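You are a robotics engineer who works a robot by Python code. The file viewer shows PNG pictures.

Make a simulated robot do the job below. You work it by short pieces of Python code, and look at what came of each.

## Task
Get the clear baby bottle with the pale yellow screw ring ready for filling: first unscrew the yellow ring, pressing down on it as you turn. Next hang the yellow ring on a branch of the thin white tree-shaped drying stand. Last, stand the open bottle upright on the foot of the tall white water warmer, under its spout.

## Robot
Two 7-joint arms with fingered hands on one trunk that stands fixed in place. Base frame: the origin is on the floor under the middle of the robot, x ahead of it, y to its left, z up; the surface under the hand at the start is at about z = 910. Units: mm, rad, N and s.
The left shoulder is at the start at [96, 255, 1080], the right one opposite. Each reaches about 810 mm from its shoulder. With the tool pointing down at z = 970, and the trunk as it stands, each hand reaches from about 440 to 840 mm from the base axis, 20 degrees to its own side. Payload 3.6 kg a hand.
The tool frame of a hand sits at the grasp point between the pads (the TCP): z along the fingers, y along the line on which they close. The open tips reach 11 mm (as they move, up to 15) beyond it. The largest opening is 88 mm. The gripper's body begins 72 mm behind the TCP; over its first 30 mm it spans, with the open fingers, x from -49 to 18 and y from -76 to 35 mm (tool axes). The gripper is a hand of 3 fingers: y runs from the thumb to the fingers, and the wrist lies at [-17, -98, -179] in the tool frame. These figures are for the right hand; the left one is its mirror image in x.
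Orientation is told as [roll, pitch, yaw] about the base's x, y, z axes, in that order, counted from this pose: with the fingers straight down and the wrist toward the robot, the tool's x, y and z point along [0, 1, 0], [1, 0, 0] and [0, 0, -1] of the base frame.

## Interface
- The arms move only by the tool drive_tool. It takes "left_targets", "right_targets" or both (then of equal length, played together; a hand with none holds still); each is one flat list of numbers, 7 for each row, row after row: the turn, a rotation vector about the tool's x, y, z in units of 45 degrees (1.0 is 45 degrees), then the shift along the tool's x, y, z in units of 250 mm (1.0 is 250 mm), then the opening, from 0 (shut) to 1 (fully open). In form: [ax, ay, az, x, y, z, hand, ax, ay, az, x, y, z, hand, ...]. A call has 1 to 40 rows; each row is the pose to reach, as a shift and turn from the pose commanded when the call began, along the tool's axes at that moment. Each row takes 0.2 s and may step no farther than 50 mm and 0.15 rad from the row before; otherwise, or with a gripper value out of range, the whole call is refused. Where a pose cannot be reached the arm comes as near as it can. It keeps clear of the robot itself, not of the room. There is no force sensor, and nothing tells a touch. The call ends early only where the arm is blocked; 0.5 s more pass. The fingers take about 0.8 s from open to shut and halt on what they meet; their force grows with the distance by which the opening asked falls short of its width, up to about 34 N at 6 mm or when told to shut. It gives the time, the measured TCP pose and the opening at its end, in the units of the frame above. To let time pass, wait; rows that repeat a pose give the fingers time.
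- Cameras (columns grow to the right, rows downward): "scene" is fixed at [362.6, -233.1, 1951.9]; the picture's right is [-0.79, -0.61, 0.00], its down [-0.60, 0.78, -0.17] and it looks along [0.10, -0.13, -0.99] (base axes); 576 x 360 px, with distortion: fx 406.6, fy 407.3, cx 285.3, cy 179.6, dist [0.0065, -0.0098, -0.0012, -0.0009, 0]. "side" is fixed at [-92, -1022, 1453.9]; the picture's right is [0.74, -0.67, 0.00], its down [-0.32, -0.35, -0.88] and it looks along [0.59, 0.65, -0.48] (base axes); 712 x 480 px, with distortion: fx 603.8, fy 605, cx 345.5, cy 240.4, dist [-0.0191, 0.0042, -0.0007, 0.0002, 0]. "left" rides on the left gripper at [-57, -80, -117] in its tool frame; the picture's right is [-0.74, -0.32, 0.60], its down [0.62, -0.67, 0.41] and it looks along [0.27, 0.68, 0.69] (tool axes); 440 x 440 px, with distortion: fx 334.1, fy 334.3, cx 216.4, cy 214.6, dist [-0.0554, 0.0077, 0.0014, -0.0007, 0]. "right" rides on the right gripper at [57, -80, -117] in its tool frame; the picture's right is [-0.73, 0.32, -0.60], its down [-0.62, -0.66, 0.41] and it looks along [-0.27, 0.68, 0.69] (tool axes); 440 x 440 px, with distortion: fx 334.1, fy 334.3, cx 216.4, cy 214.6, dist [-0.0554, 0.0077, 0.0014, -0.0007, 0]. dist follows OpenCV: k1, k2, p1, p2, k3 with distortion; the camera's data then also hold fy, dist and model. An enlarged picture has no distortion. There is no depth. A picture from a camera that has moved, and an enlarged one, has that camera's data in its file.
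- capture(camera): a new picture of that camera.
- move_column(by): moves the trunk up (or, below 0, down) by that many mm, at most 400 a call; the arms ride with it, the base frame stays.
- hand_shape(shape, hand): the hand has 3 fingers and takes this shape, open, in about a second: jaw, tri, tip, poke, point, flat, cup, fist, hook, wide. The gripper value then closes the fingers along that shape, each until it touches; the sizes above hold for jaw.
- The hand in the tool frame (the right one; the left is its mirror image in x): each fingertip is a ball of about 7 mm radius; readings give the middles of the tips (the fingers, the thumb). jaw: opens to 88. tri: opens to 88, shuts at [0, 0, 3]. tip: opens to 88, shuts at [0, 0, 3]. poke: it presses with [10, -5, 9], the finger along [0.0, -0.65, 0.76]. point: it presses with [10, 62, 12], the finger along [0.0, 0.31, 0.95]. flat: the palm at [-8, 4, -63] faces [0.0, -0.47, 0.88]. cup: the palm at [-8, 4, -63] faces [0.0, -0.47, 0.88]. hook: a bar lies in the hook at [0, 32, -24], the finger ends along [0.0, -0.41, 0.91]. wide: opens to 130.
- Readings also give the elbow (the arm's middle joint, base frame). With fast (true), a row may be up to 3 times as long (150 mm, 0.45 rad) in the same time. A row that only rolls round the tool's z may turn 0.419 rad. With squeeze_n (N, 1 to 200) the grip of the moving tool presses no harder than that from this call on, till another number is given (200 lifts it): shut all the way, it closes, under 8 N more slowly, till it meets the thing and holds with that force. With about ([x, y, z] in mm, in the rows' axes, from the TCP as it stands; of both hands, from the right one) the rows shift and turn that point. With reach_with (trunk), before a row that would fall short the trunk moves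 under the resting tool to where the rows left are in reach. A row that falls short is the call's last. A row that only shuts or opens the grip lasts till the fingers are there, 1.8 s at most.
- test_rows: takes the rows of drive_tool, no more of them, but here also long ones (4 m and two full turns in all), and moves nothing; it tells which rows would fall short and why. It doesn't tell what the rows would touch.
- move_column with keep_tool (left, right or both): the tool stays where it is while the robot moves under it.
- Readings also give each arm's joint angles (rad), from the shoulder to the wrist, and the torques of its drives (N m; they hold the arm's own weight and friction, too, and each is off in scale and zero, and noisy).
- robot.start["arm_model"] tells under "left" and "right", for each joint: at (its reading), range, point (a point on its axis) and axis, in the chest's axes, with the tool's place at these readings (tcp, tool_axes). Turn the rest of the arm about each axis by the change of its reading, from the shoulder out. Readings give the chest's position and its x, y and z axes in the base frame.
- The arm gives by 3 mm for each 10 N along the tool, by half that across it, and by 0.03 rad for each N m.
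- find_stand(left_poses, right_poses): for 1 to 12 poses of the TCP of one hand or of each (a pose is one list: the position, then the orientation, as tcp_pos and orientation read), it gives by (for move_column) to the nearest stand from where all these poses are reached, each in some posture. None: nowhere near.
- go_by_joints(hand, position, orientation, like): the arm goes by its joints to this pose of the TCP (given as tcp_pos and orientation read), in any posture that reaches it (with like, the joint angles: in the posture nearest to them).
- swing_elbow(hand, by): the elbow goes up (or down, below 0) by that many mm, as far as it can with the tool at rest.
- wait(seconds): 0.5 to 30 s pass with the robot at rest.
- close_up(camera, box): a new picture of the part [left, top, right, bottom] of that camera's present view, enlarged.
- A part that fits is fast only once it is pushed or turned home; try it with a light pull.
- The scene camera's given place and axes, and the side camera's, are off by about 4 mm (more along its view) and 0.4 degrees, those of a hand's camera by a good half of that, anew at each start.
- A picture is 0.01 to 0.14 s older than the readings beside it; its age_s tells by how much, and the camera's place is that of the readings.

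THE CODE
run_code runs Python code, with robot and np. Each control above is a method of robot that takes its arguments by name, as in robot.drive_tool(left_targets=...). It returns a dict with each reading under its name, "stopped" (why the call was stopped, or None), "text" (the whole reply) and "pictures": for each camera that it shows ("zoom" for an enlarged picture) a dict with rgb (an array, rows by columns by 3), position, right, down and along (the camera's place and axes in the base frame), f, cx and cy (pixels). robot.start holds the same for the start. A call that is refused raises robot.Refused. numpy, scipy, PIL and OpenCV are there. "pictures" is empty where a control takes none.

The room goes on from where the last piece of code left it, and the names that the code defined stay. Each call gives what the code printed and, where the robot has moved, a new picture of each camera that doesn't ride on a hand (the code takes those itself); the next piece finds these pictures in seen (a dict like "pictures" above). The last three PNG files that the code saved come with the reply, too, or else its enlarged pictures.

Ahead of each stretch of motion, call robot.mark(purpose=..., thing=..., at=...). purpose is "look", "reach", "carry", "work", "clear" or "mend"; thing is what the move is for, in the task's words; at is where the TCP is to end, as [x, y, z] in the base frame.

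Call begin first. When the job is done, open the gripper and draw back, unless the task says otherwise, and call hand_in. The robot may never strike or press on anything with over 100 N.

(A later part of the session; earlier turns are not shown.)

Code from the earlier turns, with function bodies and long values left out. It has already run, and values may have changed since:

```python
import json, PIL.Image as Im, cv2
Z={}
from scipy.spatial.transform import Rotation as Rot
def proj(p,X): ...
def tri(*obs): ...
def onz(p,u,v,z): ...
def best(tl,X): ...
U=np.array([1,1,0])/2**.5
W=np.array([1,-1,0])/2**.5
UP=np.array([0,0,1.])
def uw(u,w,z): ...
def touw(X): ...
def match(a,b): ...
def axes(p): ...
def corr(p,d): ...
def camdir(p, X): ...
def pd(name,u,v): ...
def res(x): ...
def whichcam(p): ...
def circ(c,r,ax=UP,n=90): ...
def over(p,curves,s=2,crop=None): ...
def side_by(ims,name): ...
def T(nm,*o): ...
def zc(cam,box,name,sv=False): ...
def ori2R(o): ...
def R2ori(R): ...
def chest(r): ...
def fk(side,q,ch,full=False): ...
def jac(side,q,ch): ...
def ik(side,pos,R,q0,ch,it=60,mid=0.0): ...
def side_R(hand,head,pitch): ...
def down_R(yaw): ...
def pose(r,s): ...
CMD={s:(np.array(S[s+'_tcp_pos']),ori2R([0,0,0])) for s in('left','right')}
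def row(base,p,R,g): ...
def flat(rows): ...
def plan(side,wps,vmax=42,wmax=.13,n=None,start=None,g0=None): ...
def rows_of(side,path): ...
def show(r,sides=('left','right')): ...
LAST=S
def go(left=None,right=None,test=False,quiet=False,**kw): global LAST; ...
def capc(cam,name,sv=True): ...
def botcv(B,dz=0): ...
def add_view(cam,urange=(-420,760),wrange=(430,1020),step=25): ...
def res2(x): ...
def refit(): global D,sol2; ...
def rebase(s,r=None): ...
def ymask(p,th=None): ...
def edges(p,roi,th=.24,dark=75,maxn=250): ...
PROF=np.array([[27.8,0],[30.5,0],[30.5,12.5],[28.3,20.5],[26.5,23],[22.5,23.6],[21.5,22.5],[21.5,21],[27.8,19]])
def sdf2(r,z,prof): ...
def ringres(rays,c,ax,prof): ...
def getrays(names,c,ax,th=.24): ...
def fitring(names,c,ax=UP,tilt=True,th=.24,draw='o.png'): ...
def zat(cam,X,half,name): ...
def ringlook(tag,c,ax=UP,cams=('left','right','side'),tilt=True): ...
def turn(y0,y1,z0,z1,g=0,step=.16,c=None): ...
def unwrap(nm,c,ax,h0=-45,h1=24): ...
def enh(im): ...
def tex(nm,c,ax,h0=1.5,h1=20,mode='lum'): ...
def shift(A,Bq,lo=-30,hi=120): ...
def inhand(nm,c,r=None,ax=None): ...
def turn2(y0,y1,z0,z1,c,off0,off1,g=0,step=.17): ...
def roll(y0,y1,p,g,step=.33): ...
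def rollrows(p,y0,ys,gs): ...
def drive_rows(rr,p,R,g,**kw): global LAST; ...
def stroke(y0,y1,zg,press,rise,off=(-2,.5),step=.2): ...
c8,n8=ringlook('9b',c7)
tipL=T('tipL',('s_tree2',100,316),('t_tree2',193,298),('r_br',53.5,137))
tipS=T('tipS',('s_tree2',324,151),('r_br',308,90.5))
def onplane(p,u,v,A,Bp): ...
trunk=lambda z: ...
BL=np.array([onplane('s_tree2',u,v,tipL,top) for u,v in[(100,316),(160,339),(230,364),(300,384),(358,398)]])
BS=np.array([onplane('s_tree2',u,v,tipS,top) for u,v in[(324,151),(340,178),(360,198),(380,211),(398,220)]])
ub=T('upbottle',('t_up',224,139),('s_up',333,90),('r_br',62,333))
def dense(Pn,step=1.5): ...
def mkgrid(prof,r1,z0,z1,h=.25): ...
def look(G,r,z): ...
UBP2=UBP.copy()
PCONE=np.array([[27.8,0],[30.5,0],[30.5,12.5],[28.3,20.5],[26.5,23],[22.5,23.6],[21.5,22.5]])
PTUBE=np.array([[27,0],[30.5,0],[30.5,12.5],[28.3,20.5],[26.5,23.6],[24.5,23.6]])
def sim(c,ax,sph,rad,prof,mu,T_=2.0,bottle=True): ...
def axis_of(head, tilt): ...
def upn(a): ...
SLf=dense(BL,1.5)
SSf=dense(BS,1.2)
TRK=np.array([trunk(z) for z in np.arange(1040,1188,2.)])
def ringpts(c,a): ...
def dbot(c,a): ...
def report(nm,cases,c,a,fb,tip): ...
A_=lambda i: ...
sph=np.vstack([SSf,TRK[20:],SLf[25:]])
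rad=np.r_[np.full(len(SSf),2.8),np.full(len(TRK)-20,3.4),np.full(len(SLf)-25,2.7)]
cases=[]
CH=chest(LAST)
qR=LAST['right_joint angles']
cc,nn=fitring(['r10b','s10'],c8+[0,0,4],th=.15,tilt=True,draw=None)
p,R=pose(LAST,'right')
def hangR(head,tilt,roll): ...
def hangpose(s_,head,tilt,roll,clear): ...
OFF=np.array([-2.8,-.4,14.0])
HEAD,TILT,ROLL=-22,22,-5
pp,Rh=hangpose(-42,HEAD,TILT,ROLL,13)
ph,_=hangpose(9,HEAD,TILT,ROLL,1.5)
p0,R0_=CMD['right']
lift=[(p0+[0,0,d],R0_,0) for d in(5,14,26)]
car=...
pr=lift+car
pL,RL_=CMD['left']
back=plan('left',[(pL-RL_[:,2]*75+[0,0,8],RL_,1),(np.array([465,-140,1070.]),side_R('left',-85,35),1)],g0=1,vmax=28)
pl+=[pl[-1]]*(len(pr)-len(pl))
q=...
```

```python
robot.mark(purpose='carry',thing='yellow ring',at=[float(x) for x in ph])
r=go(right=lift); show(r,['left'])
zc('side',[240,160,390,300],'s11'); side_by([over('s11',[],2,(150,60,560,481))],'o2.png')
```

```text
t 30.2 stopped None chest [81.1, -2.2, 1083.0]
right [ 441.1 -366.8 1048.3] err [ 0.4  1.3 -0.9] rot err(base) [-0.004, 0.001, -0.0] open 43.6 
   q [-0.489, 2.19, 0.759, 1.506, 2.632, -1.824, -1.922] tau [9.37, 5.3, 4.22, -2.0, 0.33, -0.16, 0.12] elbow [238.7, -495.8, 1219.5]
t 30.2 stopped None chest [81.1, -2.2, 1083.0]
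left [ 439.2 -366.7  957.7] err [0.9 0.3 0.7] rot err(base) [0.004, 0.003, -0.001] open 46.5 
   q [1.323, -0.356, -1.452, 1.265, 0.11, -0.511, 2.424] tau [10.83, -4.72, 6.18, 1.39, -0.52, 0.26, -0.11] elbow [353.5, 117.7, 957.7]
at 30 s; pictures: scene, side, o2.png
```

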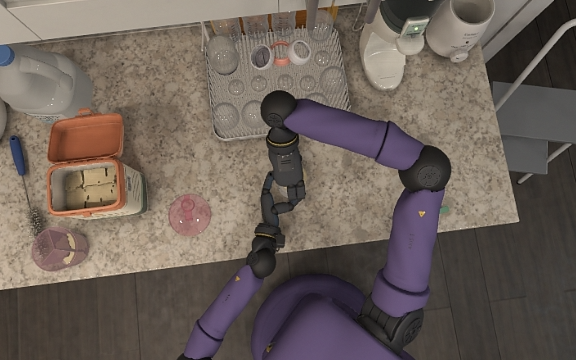

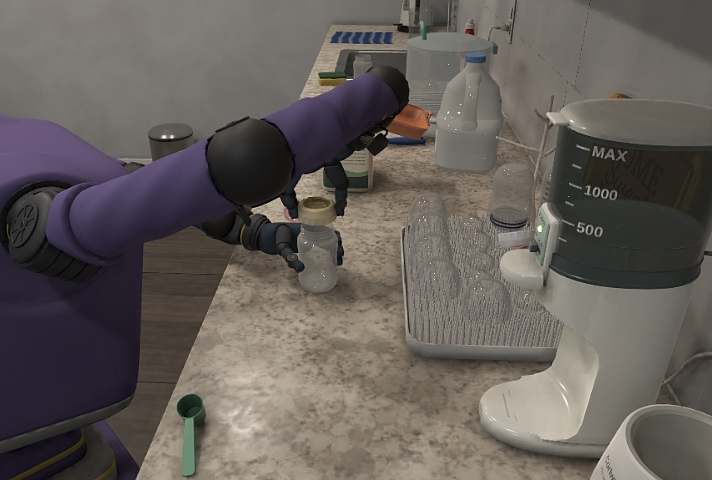

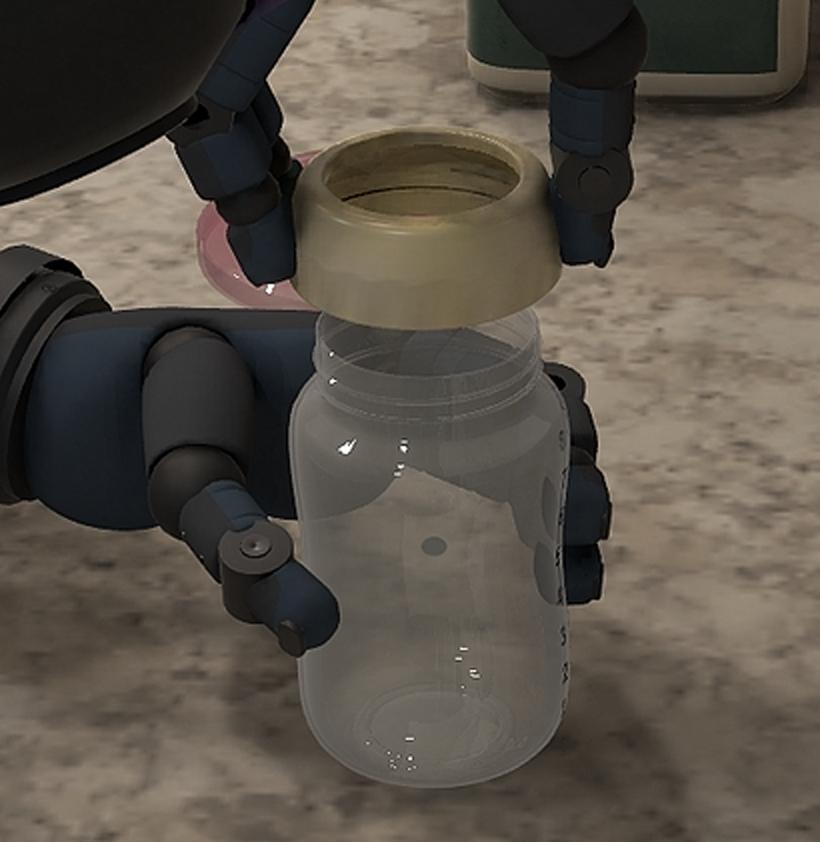

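```python
r=go(pl[3:],pr[3:])
capc('right','r12'); zc('side',[440,70,600,230],'s12'); zc('scene',[160,0,280,110],'t12')
p,R=pose(r,'right'); cr=p+R@OFF; ar=-R[:,2]
def ringcv(c,a): return [circ(c+a*PROF[i,1],PROF[i,0],a,40) for i in(1,6)]
cv=[dense(BL,4)]+ringcv(cr,ar)
side_by([over('r12',cv,2)],'o.png'); side_by([over('s12',cv,2,(100,0,620,481)),over('t12',cv,2,(80,0,480,358))],'o2.png')
```

```text
t 35.1 stopped None chest [81.7, -2.0, 1081.3]
left [ 465.6 -140.8 1070.3] err [ 0.6 -0.8  0.3] rot err(base) [-0.001, -0.0, 0.001] open 82.9 
   q [1.873, 0.201, -1.379, 2.046, 0.749, -1.253, 2.398] tau [11.7, 0.52, 6.6, -1.8, -0.81, 0.22, -0.1] elbow [406.4, 290.8, 1115.8]
right [ 741.6 -429.8 1116.5] err [ 1.3  2.3 -0.1] rot err(base) [-0.006, 0.003, 0.004] open 43.1 
   q [-0.689, 2.515, 0.81, 1.307, 0.951, -0.904, 0.049] tau [13.56, 2.8, 3.93, -3.61, -0.59, 0.14, 0.08] elbow [317.1, -422.8, 1230.0]
at 35 s; pictures: scene, side, o.png, o2.png
```

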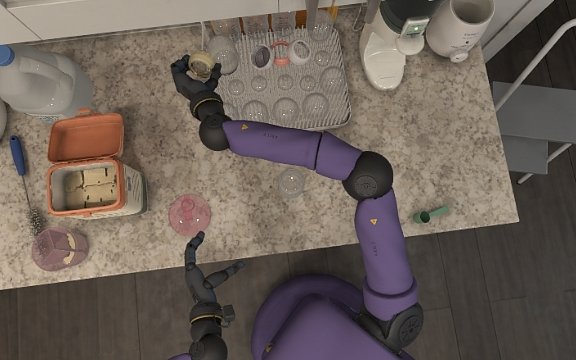

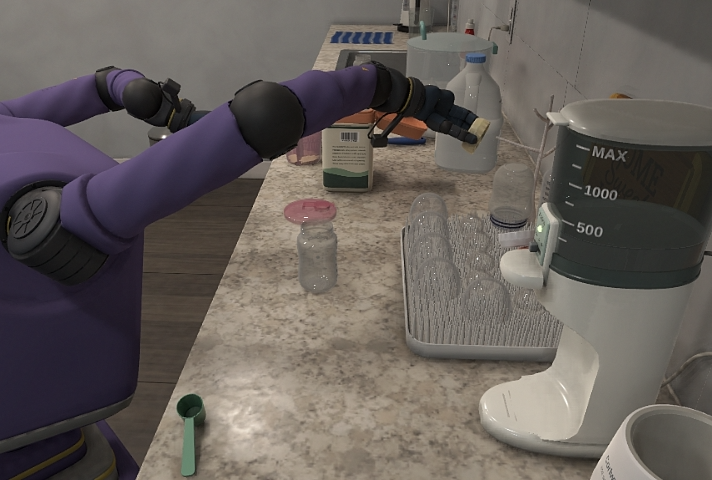

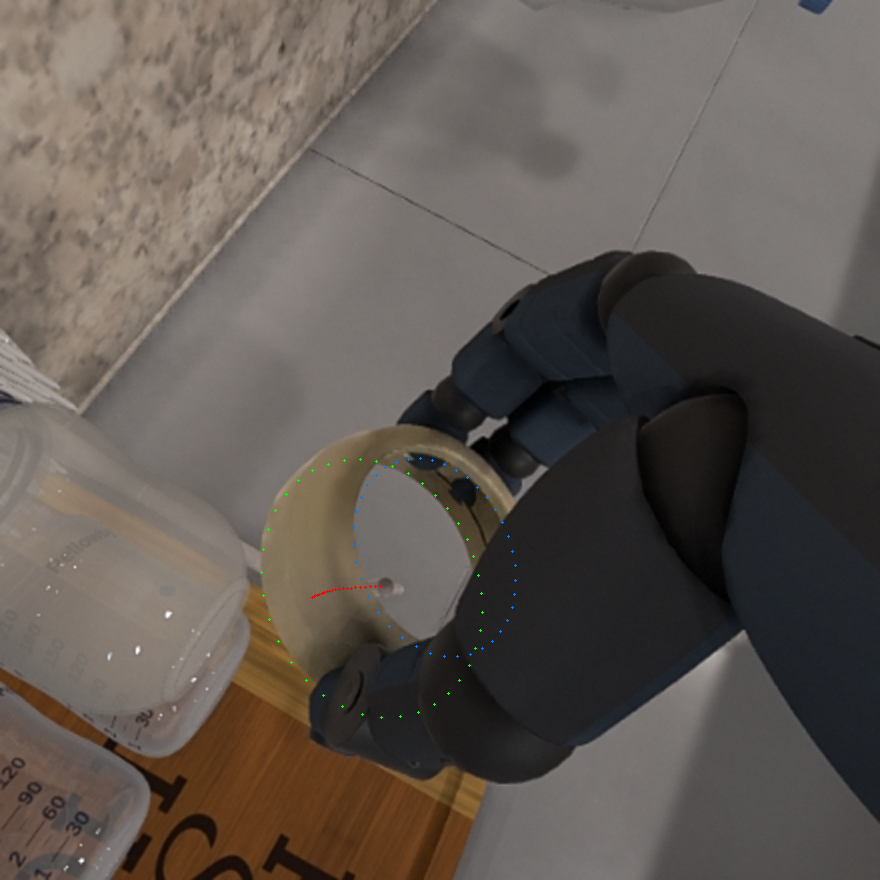

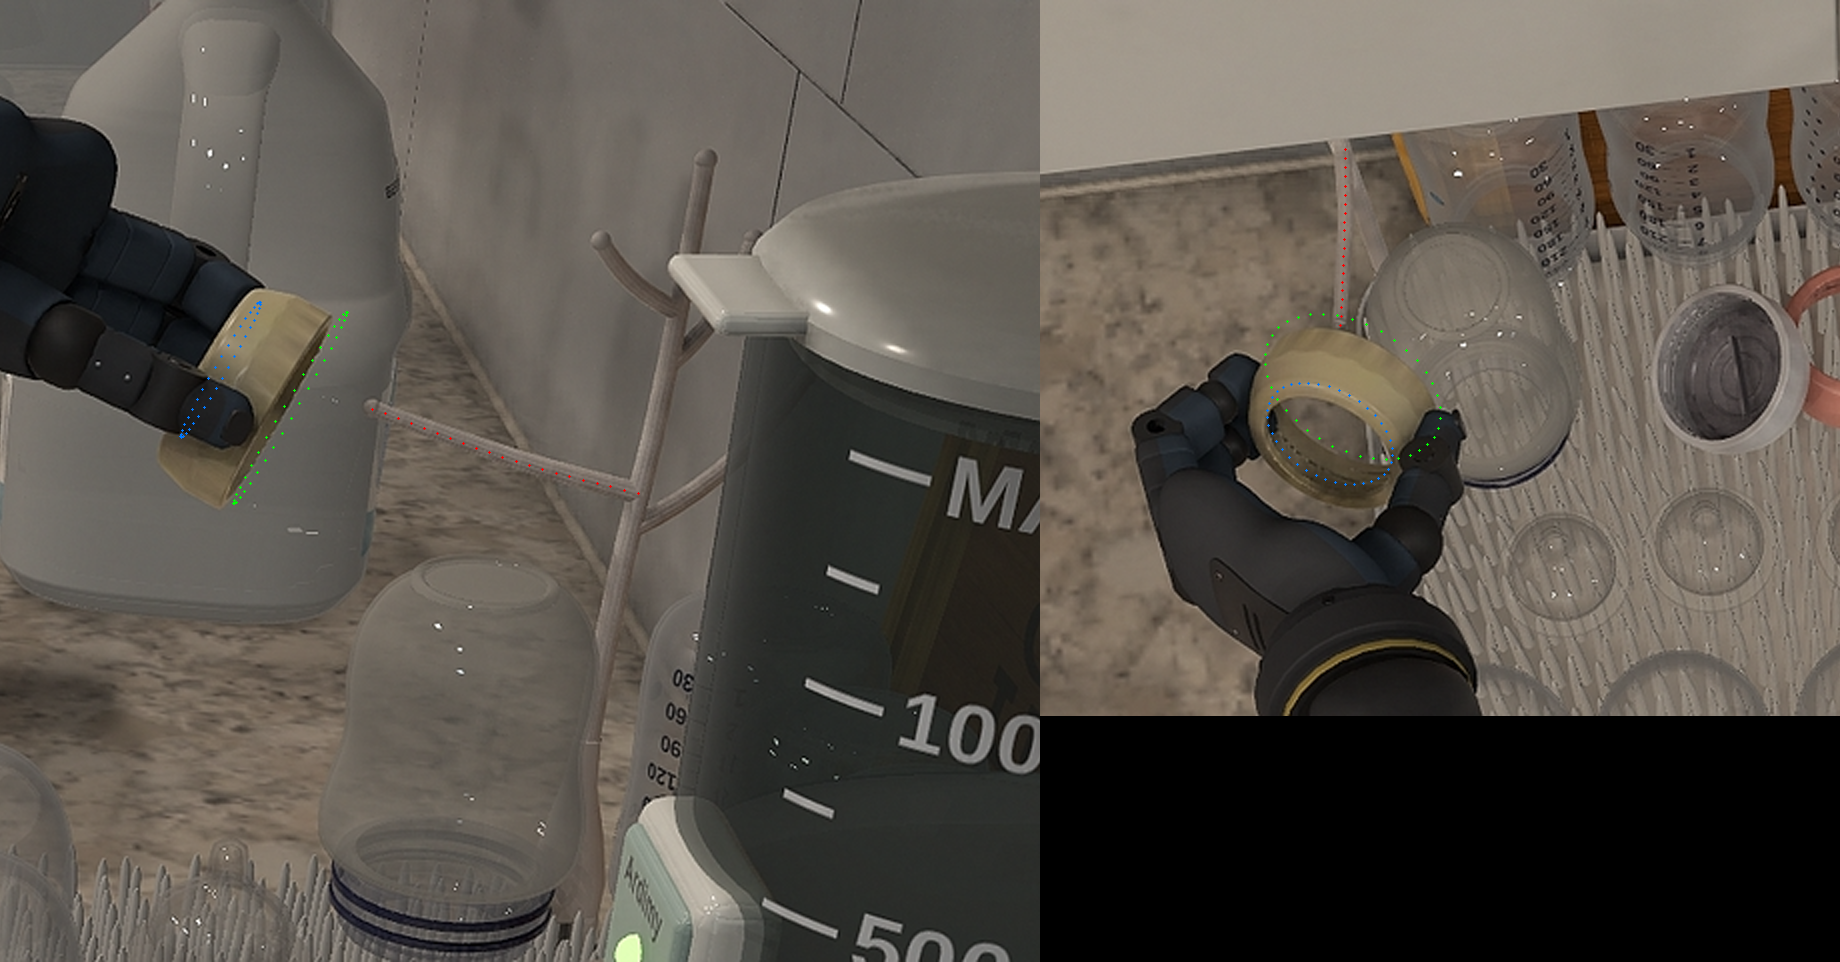

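```python
zat('side',cr+ar*4,60,'s12b'); zat('scene',cr+ar*4,75,'t12b'); zat('right',cr+ar*10,55,'r12b')
cf,af=fitring(['s12b','t12b'],cr+ar*3,ar,th=.17,draw='o.png'); print('fixed cams',touw(cf),'pred',touw(cr),'axis',af.round(3),ar.round(3))
ch_,ah=fitring(['r12b'],cr,ar,th=.15,draw='o2.png',tilt=False); print('hand cam',touw(ch_),R.T@(ch_-p))
print(proj('r12b',tipL),proj('s12b',tipL))
side_by([over('r12b',[[tipL],[ub],circ(ub,19)],2)],'o3.png')
```

```text
ring [ 745.19 -439.5  1112.13] axis [-0.36, 0.861, 0.359] med res 0.16 {'s12b': 147, 't12b': 121}
fixed cams [ 216.2  837.7 1112.1] pred [ 215.1  841.3 1113.9] axis [-0.36  0.86  0.36] [-0.36  0.85  0.37]
ring [ 746.23 -440.62 1113.46] axis [-0.365, 0.854, 0.37] med res 0.14 {'r12b': 129}
hand cam [ 216.1  839.2 1113.5] [-1.53 -0.14 12.06]
[[196.78 233.64]] [[468.46 253.54]]
at 35 s; pictures: o.png, o2.png, o3.png
```

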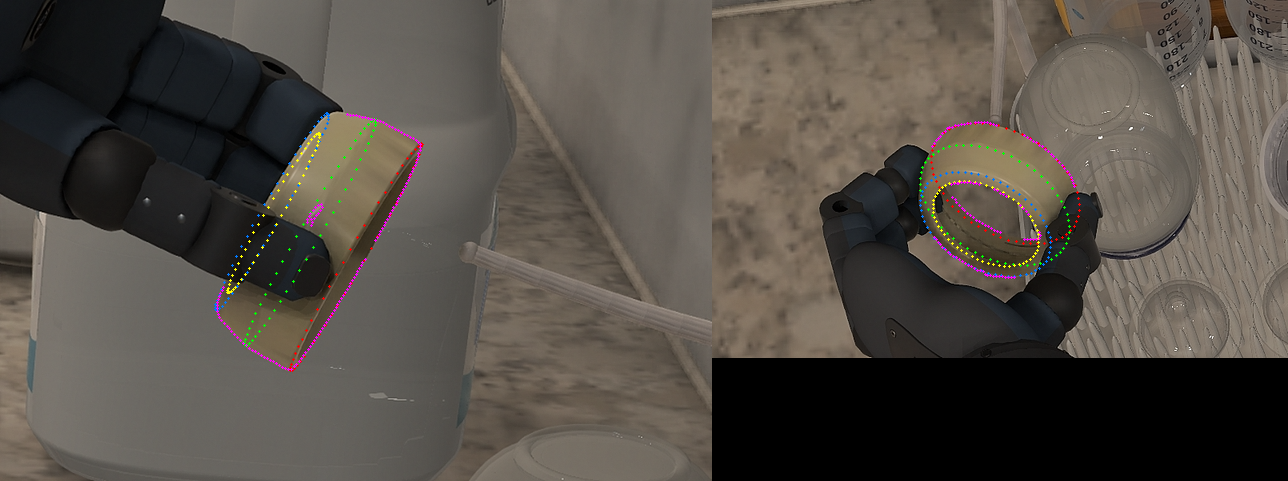

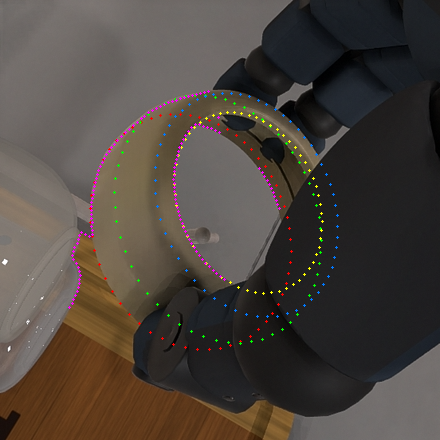

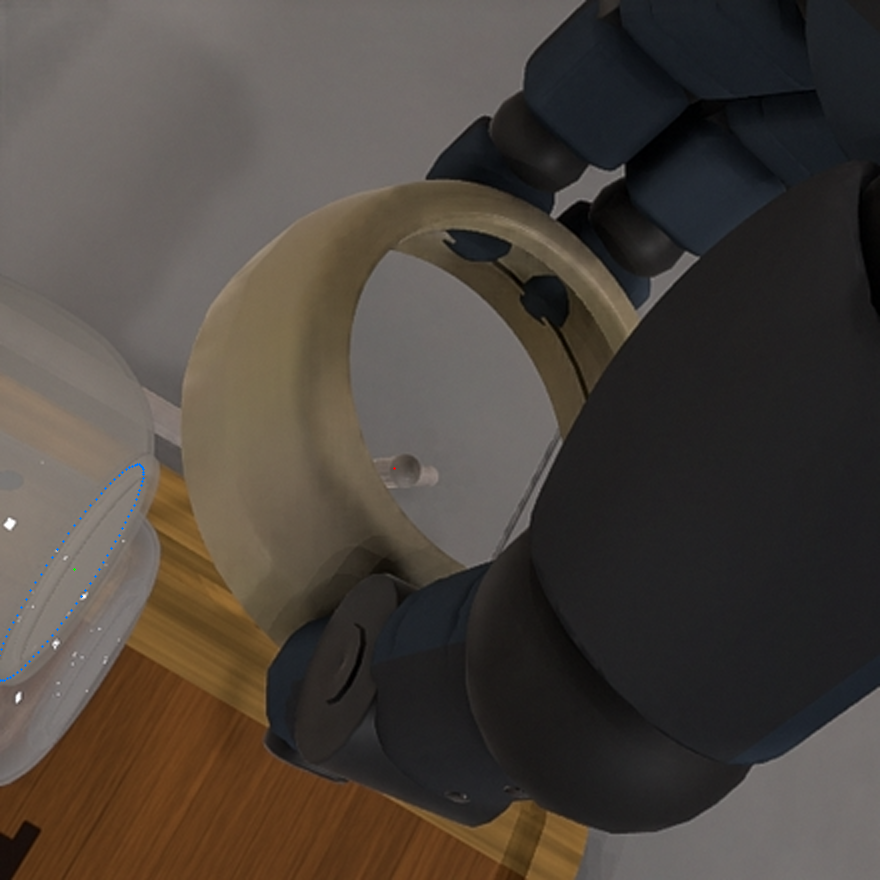

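```python
OFF=CMD['right'][1].T@(cf-CMD['right'][0]); print(OFF)
def dbr(c,a):
    q=SLf-c; z=q@a; return sdf2(np.sqrt(np.maximum((q*q).sum(1)-z*z,0)),z,PROF).min()-2.9
for head in(-22,-30):
  for s_ in(8,10,12):
    for tilt in(22,26):
        p_,R_=hangpose(s_,head,tilt,ROLL,1.5); c_=p_+R_@OFF; a_=-R_[:,2]
        th_=p_+R_@[0,-34,3]-ub
        print(head,s_,tilt,'branch gap',round(dbr(c_,a_),1),'bottle gap',round(dbot(c_,a_),1),'tip h',round((tipL-c_)@a_,1),'thumb-bottle',round(float(sdf2(np.hypot(th_[0],th_[1]),th_[2],UBP2))-10,1))
```

```text
[0.77 1.72 9.75]
-22 8 22 branch gap 1.4 bottle gap -0.4 tip h 29.5 thumb-bottle 9.1
-22 8 26 branch gap 1.3 bottle gap 2.1 tip h 29.4 thumb-bottle 9.0
-22 10 22 branch gap 1.4 bottle gap -2.1 tip h 31.4 thumb-bottle 7.8
-22 10 26 branch gap 1.3 bottle gap 0.4 tip h 31.3 thumb-bottle 7.6
-22 12 22 branch gap 1.4 bottle gap -3.8 tip h 33.3 thumb-bottle 6.7
-22 12 26 branch gap 1.3 bottle gap -1.4 tip h 33.2 thumb-bottle 6.4
-30 8 22 branch gap 1.4 bottle gap 1.5 tip h 29.1 thumb-bottle 11.5
-30 8 26 branch gap 1.3 bottle gap 4.3 tip h 29.1 thumb-bottle 11.7
-30 10 22 branch gap 1.4 bottle gap -0.2 tip h 30.9 thumb-bottle 9.9
-30 10 26 branch gap 1.3 bottle gap 2.5 tip h 30.9 thumb-bottle 10.0
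-30 12 22 branch gap 1.4 bottle gap -1.8 tip h 32.8 thumb-bottle 8.4
-30 12 26 branch gap 1.3 bottle gap 0.8 tip h 32.7 thumb-bottle 8.4
at 35 s; pictures: none, as the robot has not moved
```

```python
rng=np.random.default_rng(0)
sph=np.vstack([SLf,TRK[:45]]); rad=np.r_[np.full(len(SLf),2.7),np.full(45,3.5)]; rad[0]=3
for s_ in(8,11):
  for prof,nm in((PROF,'L'),(PTUBE,'tube')):
    N=30; cs=[];as_=[]
    while len(cs)<N:
        p_,R_=hangpose(s_,-30+rng.normal()*4,24+rng.normal()*3,ROLL,2); c_=p_+R_@OFF+rng.normal(size=3)*[1.5,1.5,1]
        if dbr(c_,-R_[:,2])>0 and dbot(c_,-R_[:,2])>-.3: cs.append(c_);as_.append(-R_[:,2])
    mu=rng.uniform(.35,1,N); c,a,fb=sim(np.array(cs),np.array(as_),sph,rad,prof,mu,1.5)
    h=((tipL-c)*a).sum(1); print(s_,nm,'fell',(c[:,2]<1020).sum(),'tip h',np.percentile(h,[0,25,50,100]),'touch',(fb>.005).mean().round(2),'Fb max',fb.max().round(2))
```

```text
8 L fell 0 tip h [26.84 29.28 30.11 34.87] touch 0.13 Fb max 0.04
8 tube fell 0 tip h [28.22 29.31 29.71 32.14] touch 0.7 Fb max 0.36
11 L fell 0 tip h [28.4  30.64 31.74 35.52] touch 0.1 Fb max 0.06
11 tube fell 0 tip h [29.63 30.6  31.03 32.24] touch 1.0 Fb max 0.34
at 35 s; pictures: none, as the robot has not moved
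```

```python
HEAD,TILT=-30,24
w1=hangpose(-14,-27,23,ROLL,11); w2=hangpose(5,HEAD,TILT,ROLL,8); w3=hangpose(9,HEAD,TILT,ROLL,1.5)
pth=plan('right',[(*w1,0),(*w2,0),(*w3,0)],vmax=11)
cl=[(round(dbr(w_[0]+w_[1]@OFF,-w_[1][:,2]),1),round(dbot(w_[0]+w_[1]@OFF,-w_[1][:,2]),1)) for w_ in pth]; print(len(pth),np.array(cl).T)
t=robot.test_rows(right_targets=rows_of('right',pth))['text']; print(t)
if 'every row' in t and np.min(cl)>.8:
    robot.mark(purpose='carry',thing='yellow ring onto a branch of the drying stand',at=[float(x) for x in w3[0]])
    r=go(right=pth)
    cr=w3[0]+w3[1]@OFF; ar=-w3[1][:,2]
    zat('side',cr+ar*4,60,'s13b'); zat('scene',cr+ar*4,75,'t13b'); zat('right',cr+ar*10,55,'r13b')
    cf,af=fitring(['s13b','t13b'],cr,ar,th=.17,draw='o.png'); print(touw(cf),touw(cr),'branch gap',dbr(cf,af),'bottle gap',dbot(cf,af),'tip h',(tipL-cf)@af)
    side_by([over('r13b',[[tipL],circ(ub,19)],2),over('s13b',[[tipL]],2,(120,60,600,481))],'o3.png')
```

```text
8 [[20.7 15.8 13.1 11.9 10.6  8.1  3.3  1.3]
 [48.2 41.3 32.3 23.6 14.4  6.7  3.2  2. ]]
every row is in reach
right fingertips at the last pose, as now bent (base frame): [[801.0, -457.0, 1078.0], [805.0, -464.0, 1096.0], [739.0, -480.0, 1093.0]]
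t 37.9 stopped None chest [80.9, -0.7, 1083.6]
right [ 770.4 -469.  1091.3] err [0.4 0.2 0.4] rot err(base) [-0.004, -0.001, 0.001] open 43.1 
   q [-0.949, 2.545, 1.08, 1.0, 0.874, -0.97, -0.068] tau [14.91, 0.92, 3.34, -2.38, -0.62, 0.26, 0.1] elbow [350.5, -406.5, 1179.6]
ring [ 772.64 -477.94 1086.12] axis [-0.23, 0.89, 0.393] med res 0.19 {'s13b': 121, 't13b': 163}
[ 208.4  884.3 1086.1] [ 209.9  884.5 1086.1] branch gap 1.224189287834569 bottle gap 1.1157367745408617 tip h 30.28408643451344
at 38 s; pictures: scene, side, o.png, o3.png
```

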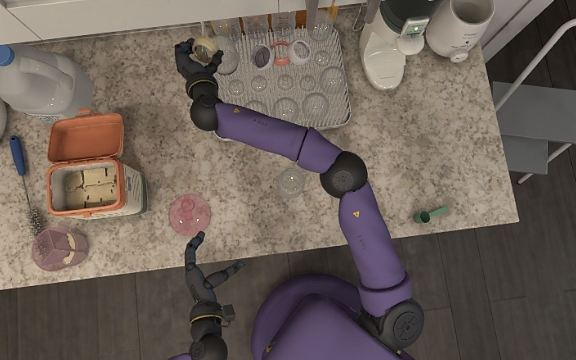

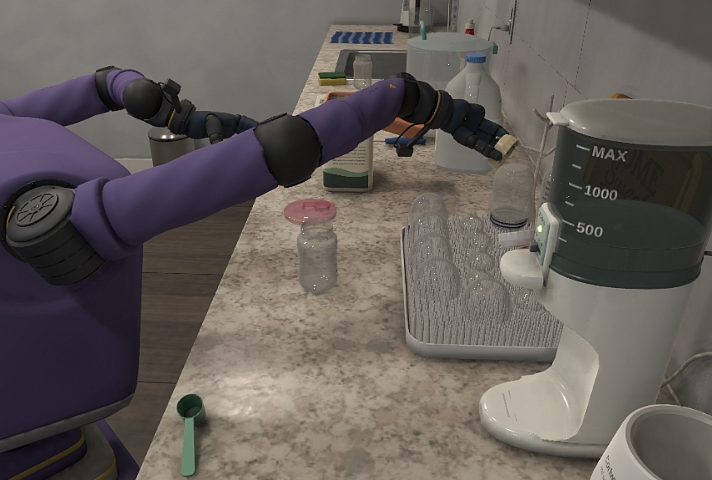

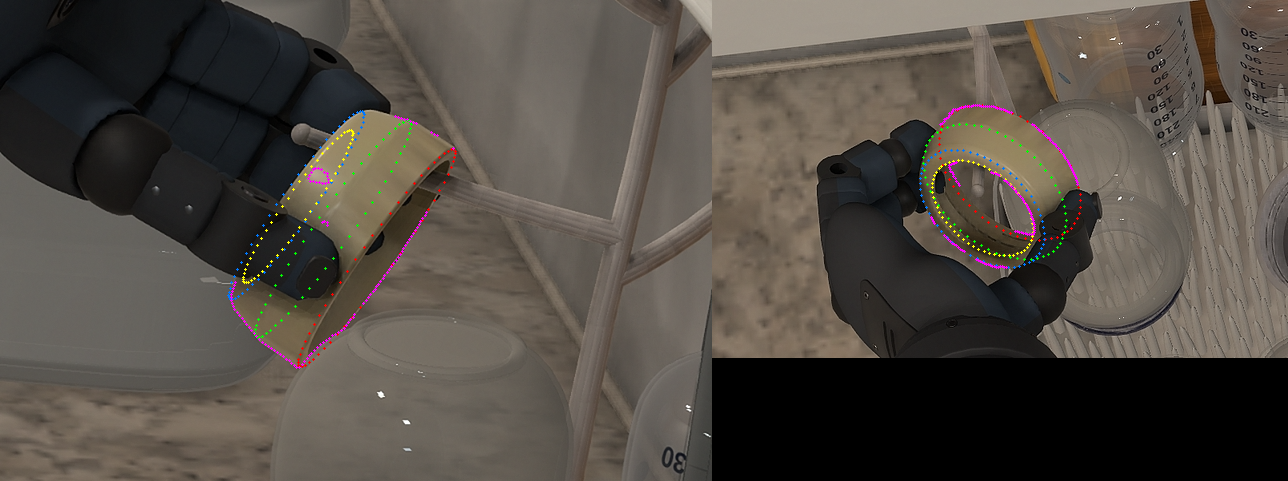

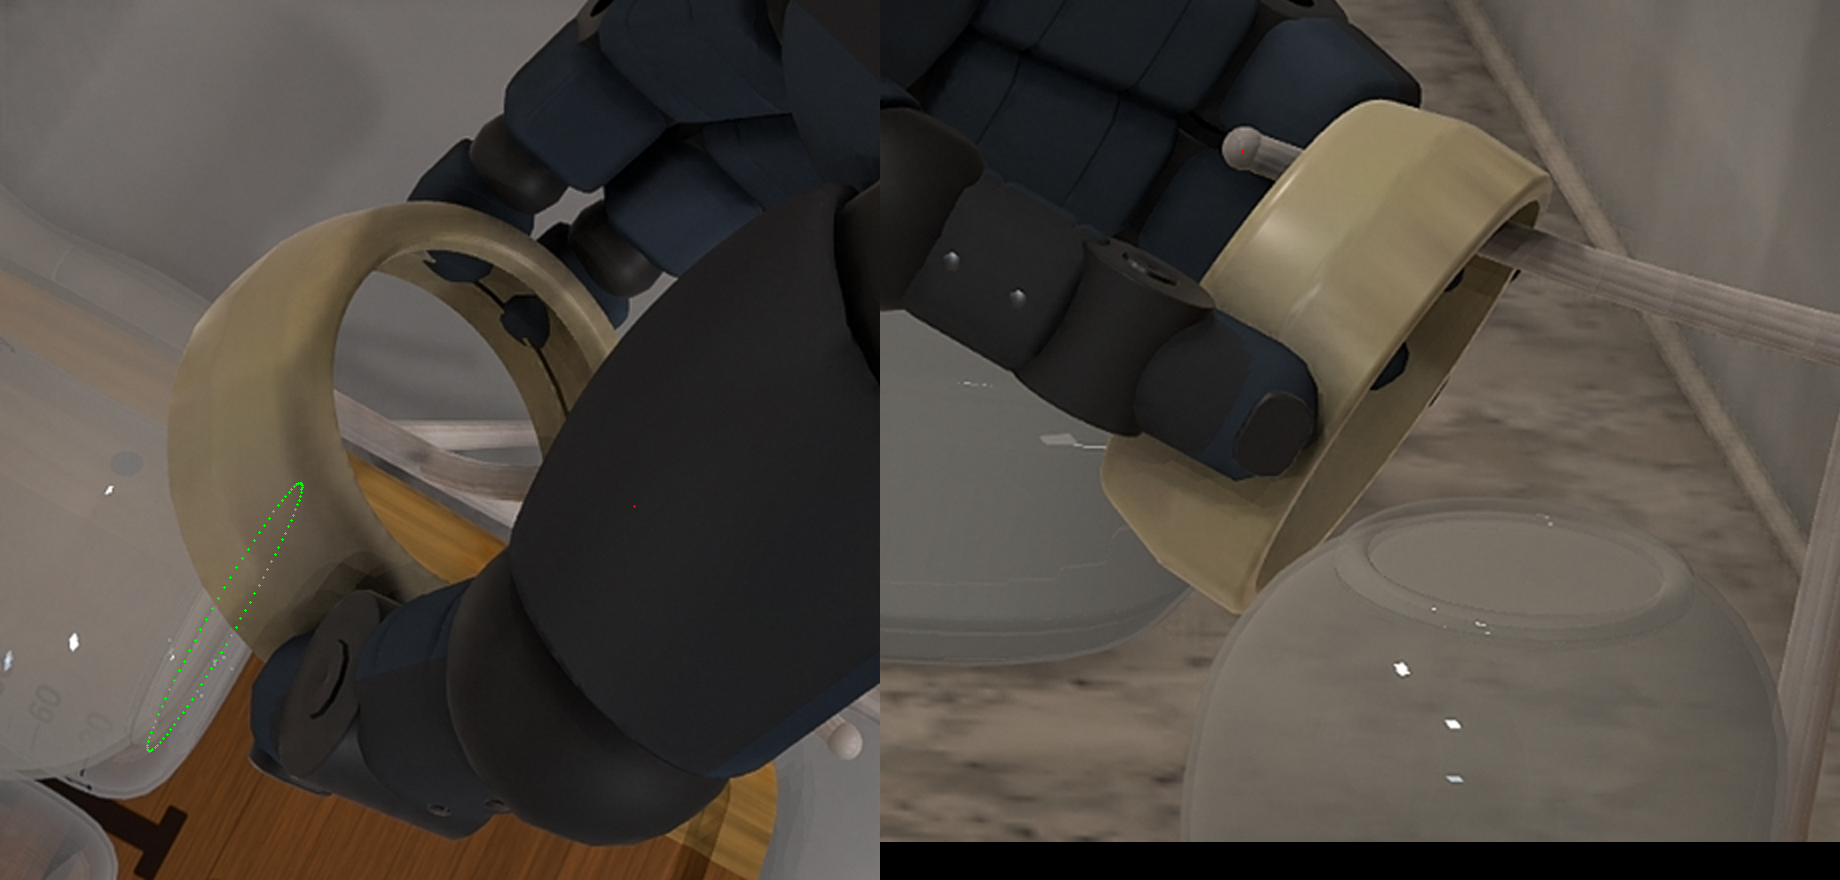

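```python
p,R=CMD['right']; p2=p+U*1.3-UP*.7
robot.mark(purpose='clear',thing='yellow ring',at=[float(x) for x in p2])
r=go(right=[(p2,R,0),(p2,R,.56),(p2,R,.64),(p2,R,.74),(p2,R,.9)]); print(r['right_fingertips'])
zat('side',cr+ar*4,60,'s14b'); zat('scene',cr+ar*4,75,'t14b'); zat('right',cr+ar*10,55,'r14b')
cf,af=fitring(['s14b','t14b'],cf,af,th=.17,draw='o.png'); print(touw(cf),np.round([af@U,af@W,af[2]],2),'branch gap',dbr(cf,af),'bottle gap',dbot(cf,af),'tip h',(tipL-cf)@af)
side_by([over('r14b',[[tipL],circ(ub,19)],2),over('s14b',[[tipL]],2,(120,60,600,481))],'o3.png')
```

```text
t 39.7 stopped None chest [80.9, -0.7, 1083.6]
right [ 771.3 -468.8 1090.2] err [ 0.4 -0.5  0. ] rot err(base) [-0.004, -0.001, 0.001] open 78.7 
   q [-0.955, 2.552, 1.082, 0.991, 0.874, -0.969, -0.068] tau [14.71, 1.11, 3.38, -2.38, -0.6, 0.26, 0.09] elbow [351.2, -404.4, 1176.3]
[[9.5, 46.6, 3.5], [-10.3, 45.6, 3.6], [0.0, -46.9, 1.9]]
ring [ 776.54 -477.04 1079.29] axis [-0.187, 0.9, 0.395] med res 0.21 {'s14b': 136, 't14b': 136}
[ 211.8  886.4 1079.3] [ 0.5  -0.77  0.39] branch gap -3.9861877551369074 bottle gap -0.644869527642038 tip h 32.79225938145191
at 40 s; pictures: scene, side, o.png, o3.png
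```

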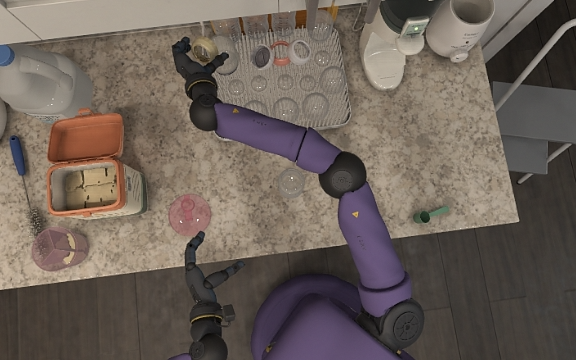

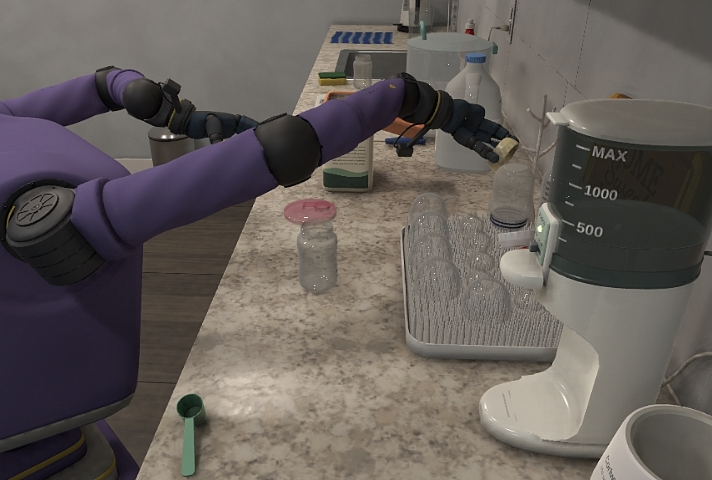

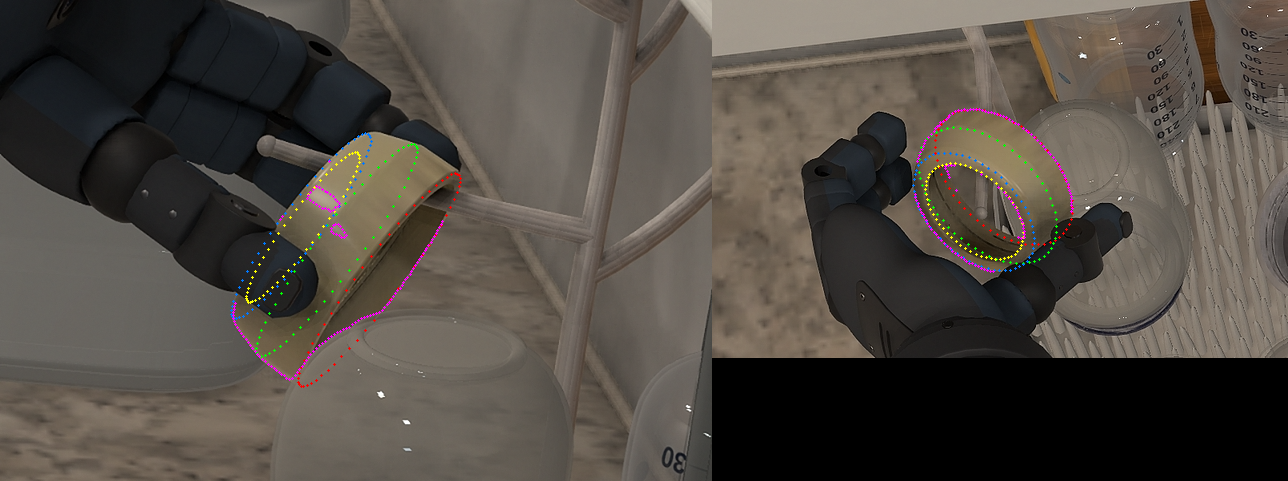

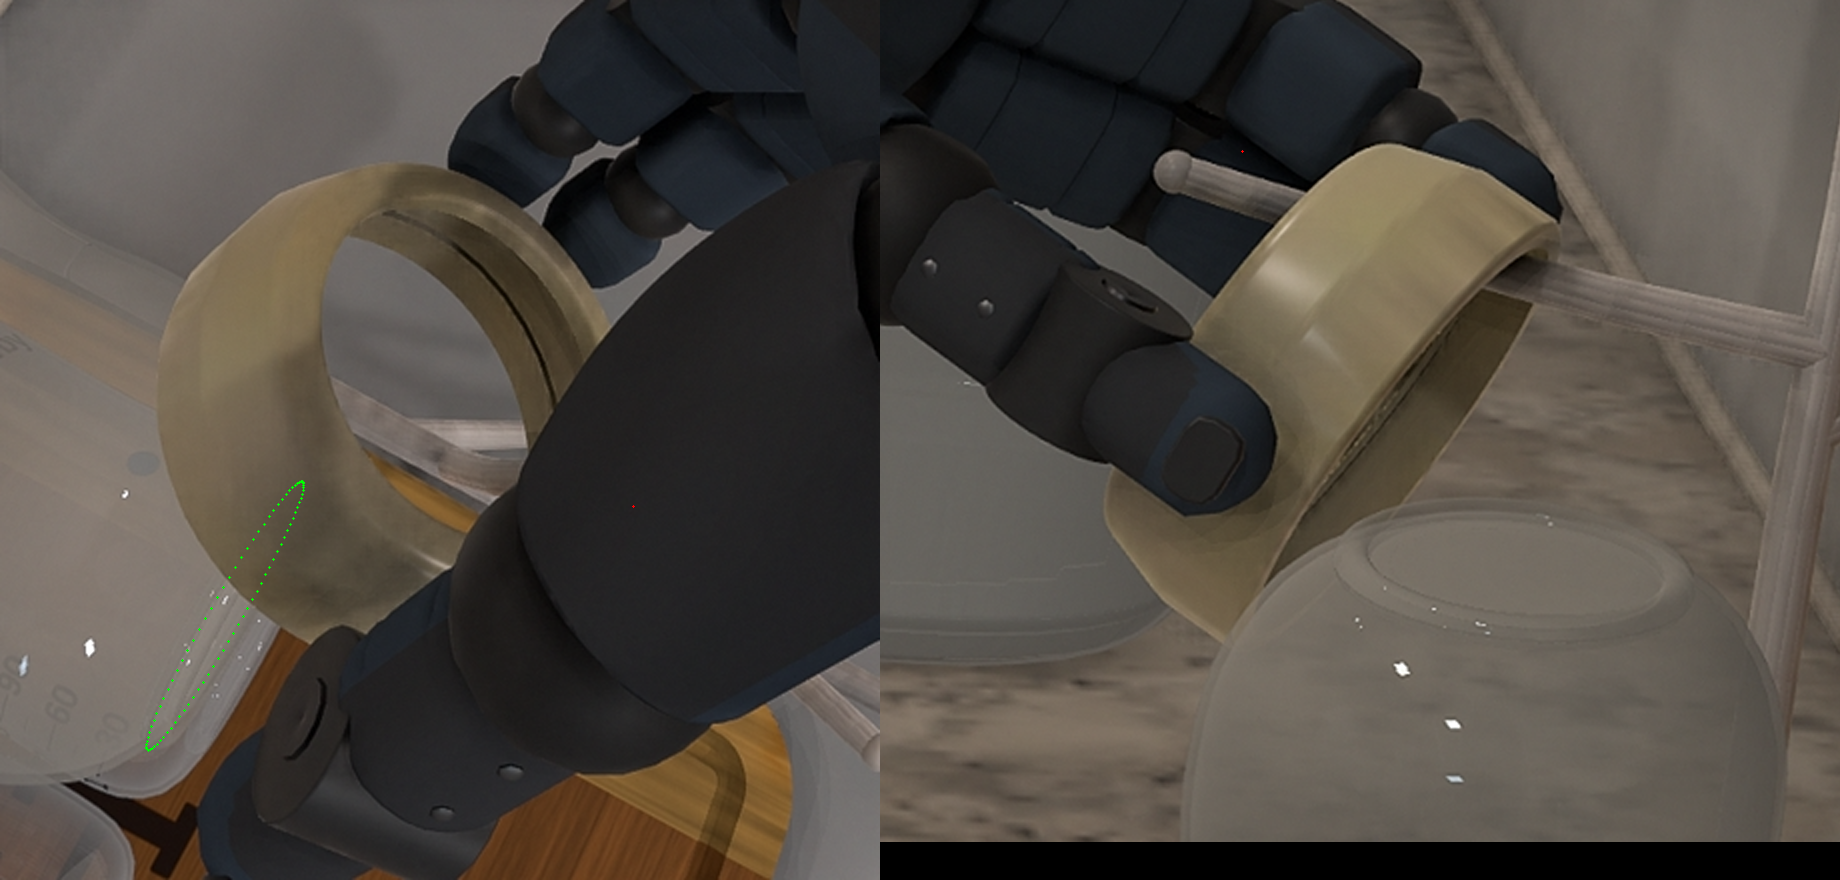

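```python
zc('side',[480,85,600,165],'s15'); zc('side',[470,150,570,240],'s15u'); zc('scene',[170,0,266,60],'t15')
r=robot.wait(seconds=1.5); print(r['t'])
zc('side',[480,85,600,165],'s16'); zc('side',[470,150,570,240],'s16u')
def blend(a,b):
    g=lambda n:cv2.cvtColor(Z[n]['rgb'],cv2.COLOR_RGB2GRAY); return np.stack([g(a),g(b),g(b)],-1)
side_by([blend('s_tree2','s16'),blend('s15','s16')],'o.png'); side_by([blend('s_up','s16u'),Z['s16u']['rgb']],'o2.png'); side_by([over('s16',[],2)],'o3.png')
```

```text
41.2
at 41 s; pictures: scene, side, o.png, o2.png, o3.png
```

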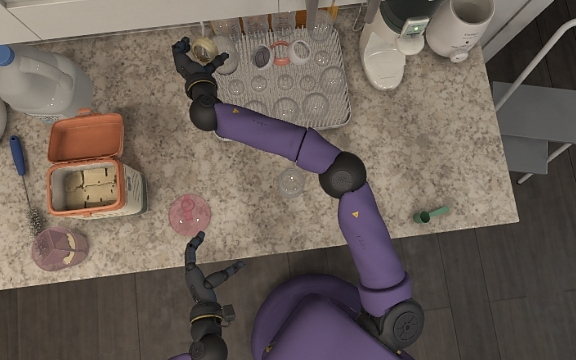

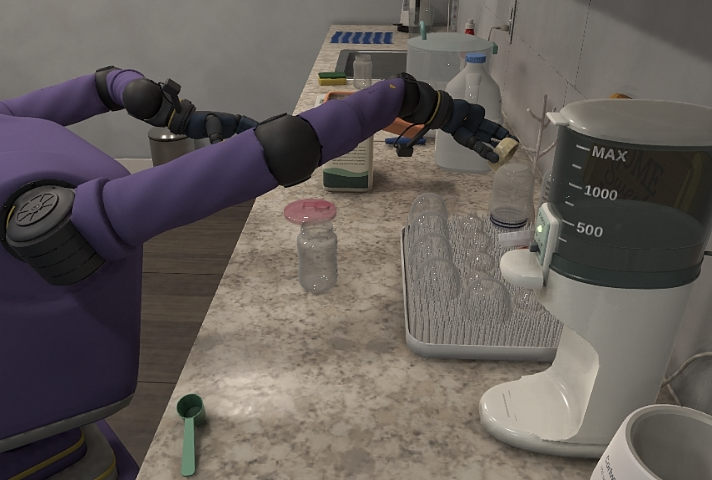

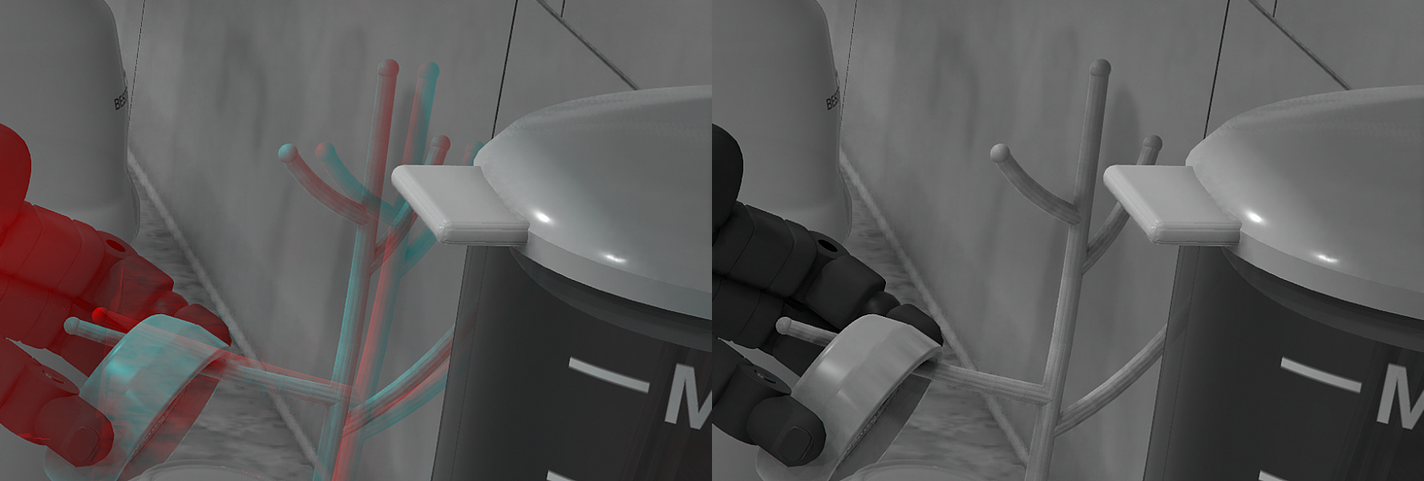

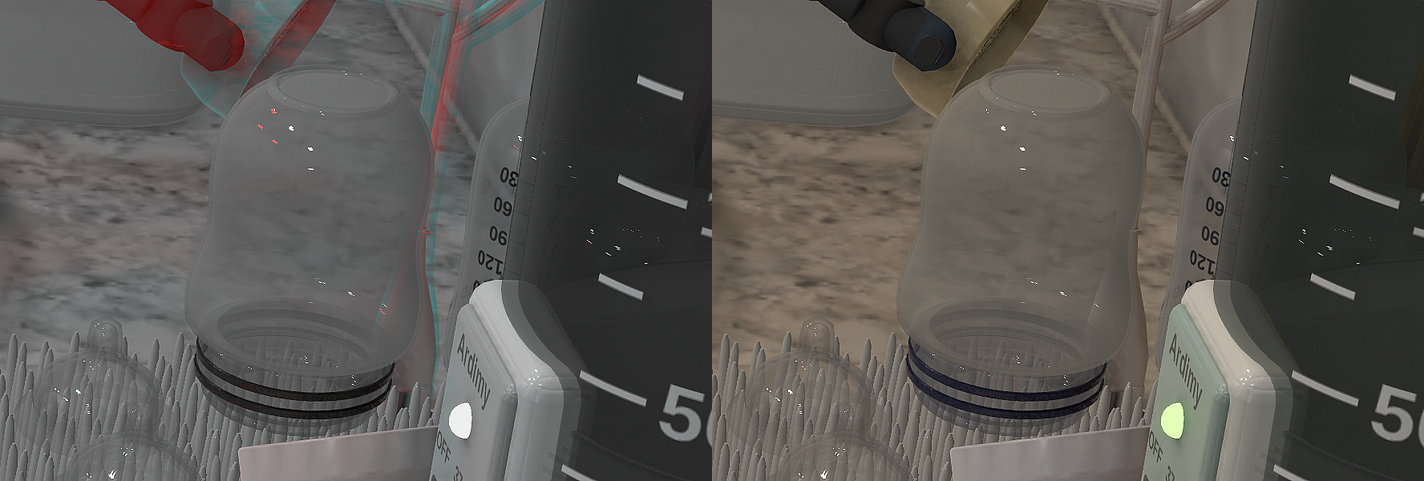

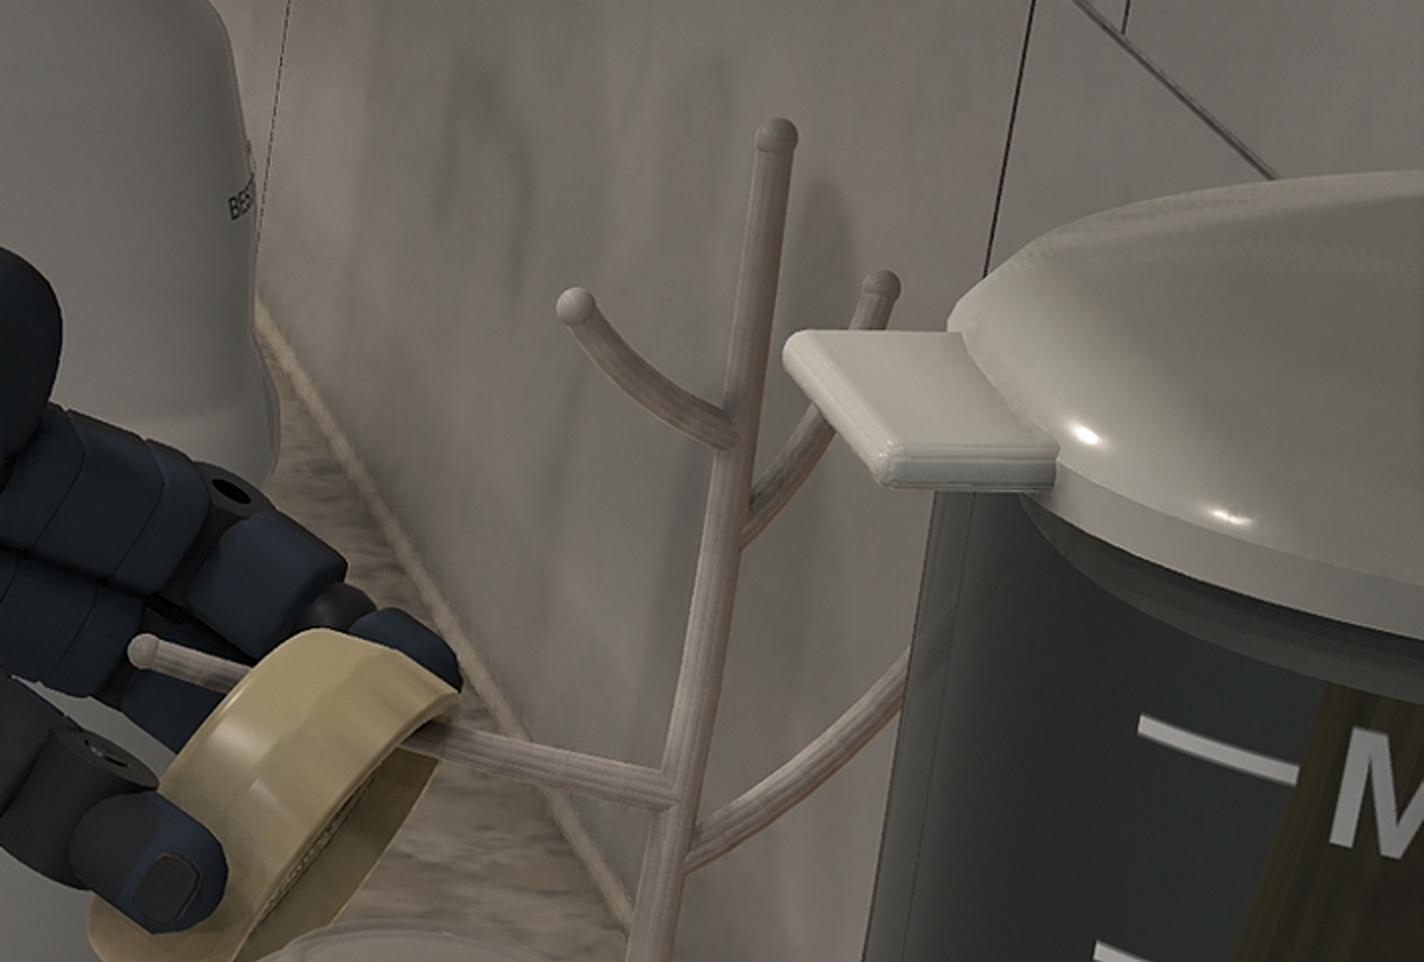

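```python
zat('side',cf+af*8,50,'s17b'); zat('scene',cf+af*8,65,'t17b'); zat('right',cf+af*10,60,'r17b'); capc('right','r17')
tip2=T('tip now',('s14b',267.5,146),('t14b',269,215),('s16',73,325.5))
cf,af=fitring(['s17b','t17b'],cf,af,th=.17,draw='o.png')
side_by([over('t17b',[[tip2]],3,(130,50,450,320)),over('r17',[[tip2]],2)],'o2.png')
zc('right',[0,130,150,330],'r17u'); zc('left',[0,0,440,440],'l17'); side_by([over('r17u',[],2),over('l17',[],2)],'o3.png')
```

```text
tip now [ 759.7 -452.2 1110.3] uw [ 217.4  856.9 1110.3] [0.4, 0.8, 0.5]
ring [ 776.5  -477.07 1079.39] axis [-0.187, 0.901, 0.391] med res 0.18 {'s17b': 125, 't17b': 121}
at 41 s; pictures: o.png, o2.png, o3.png
```

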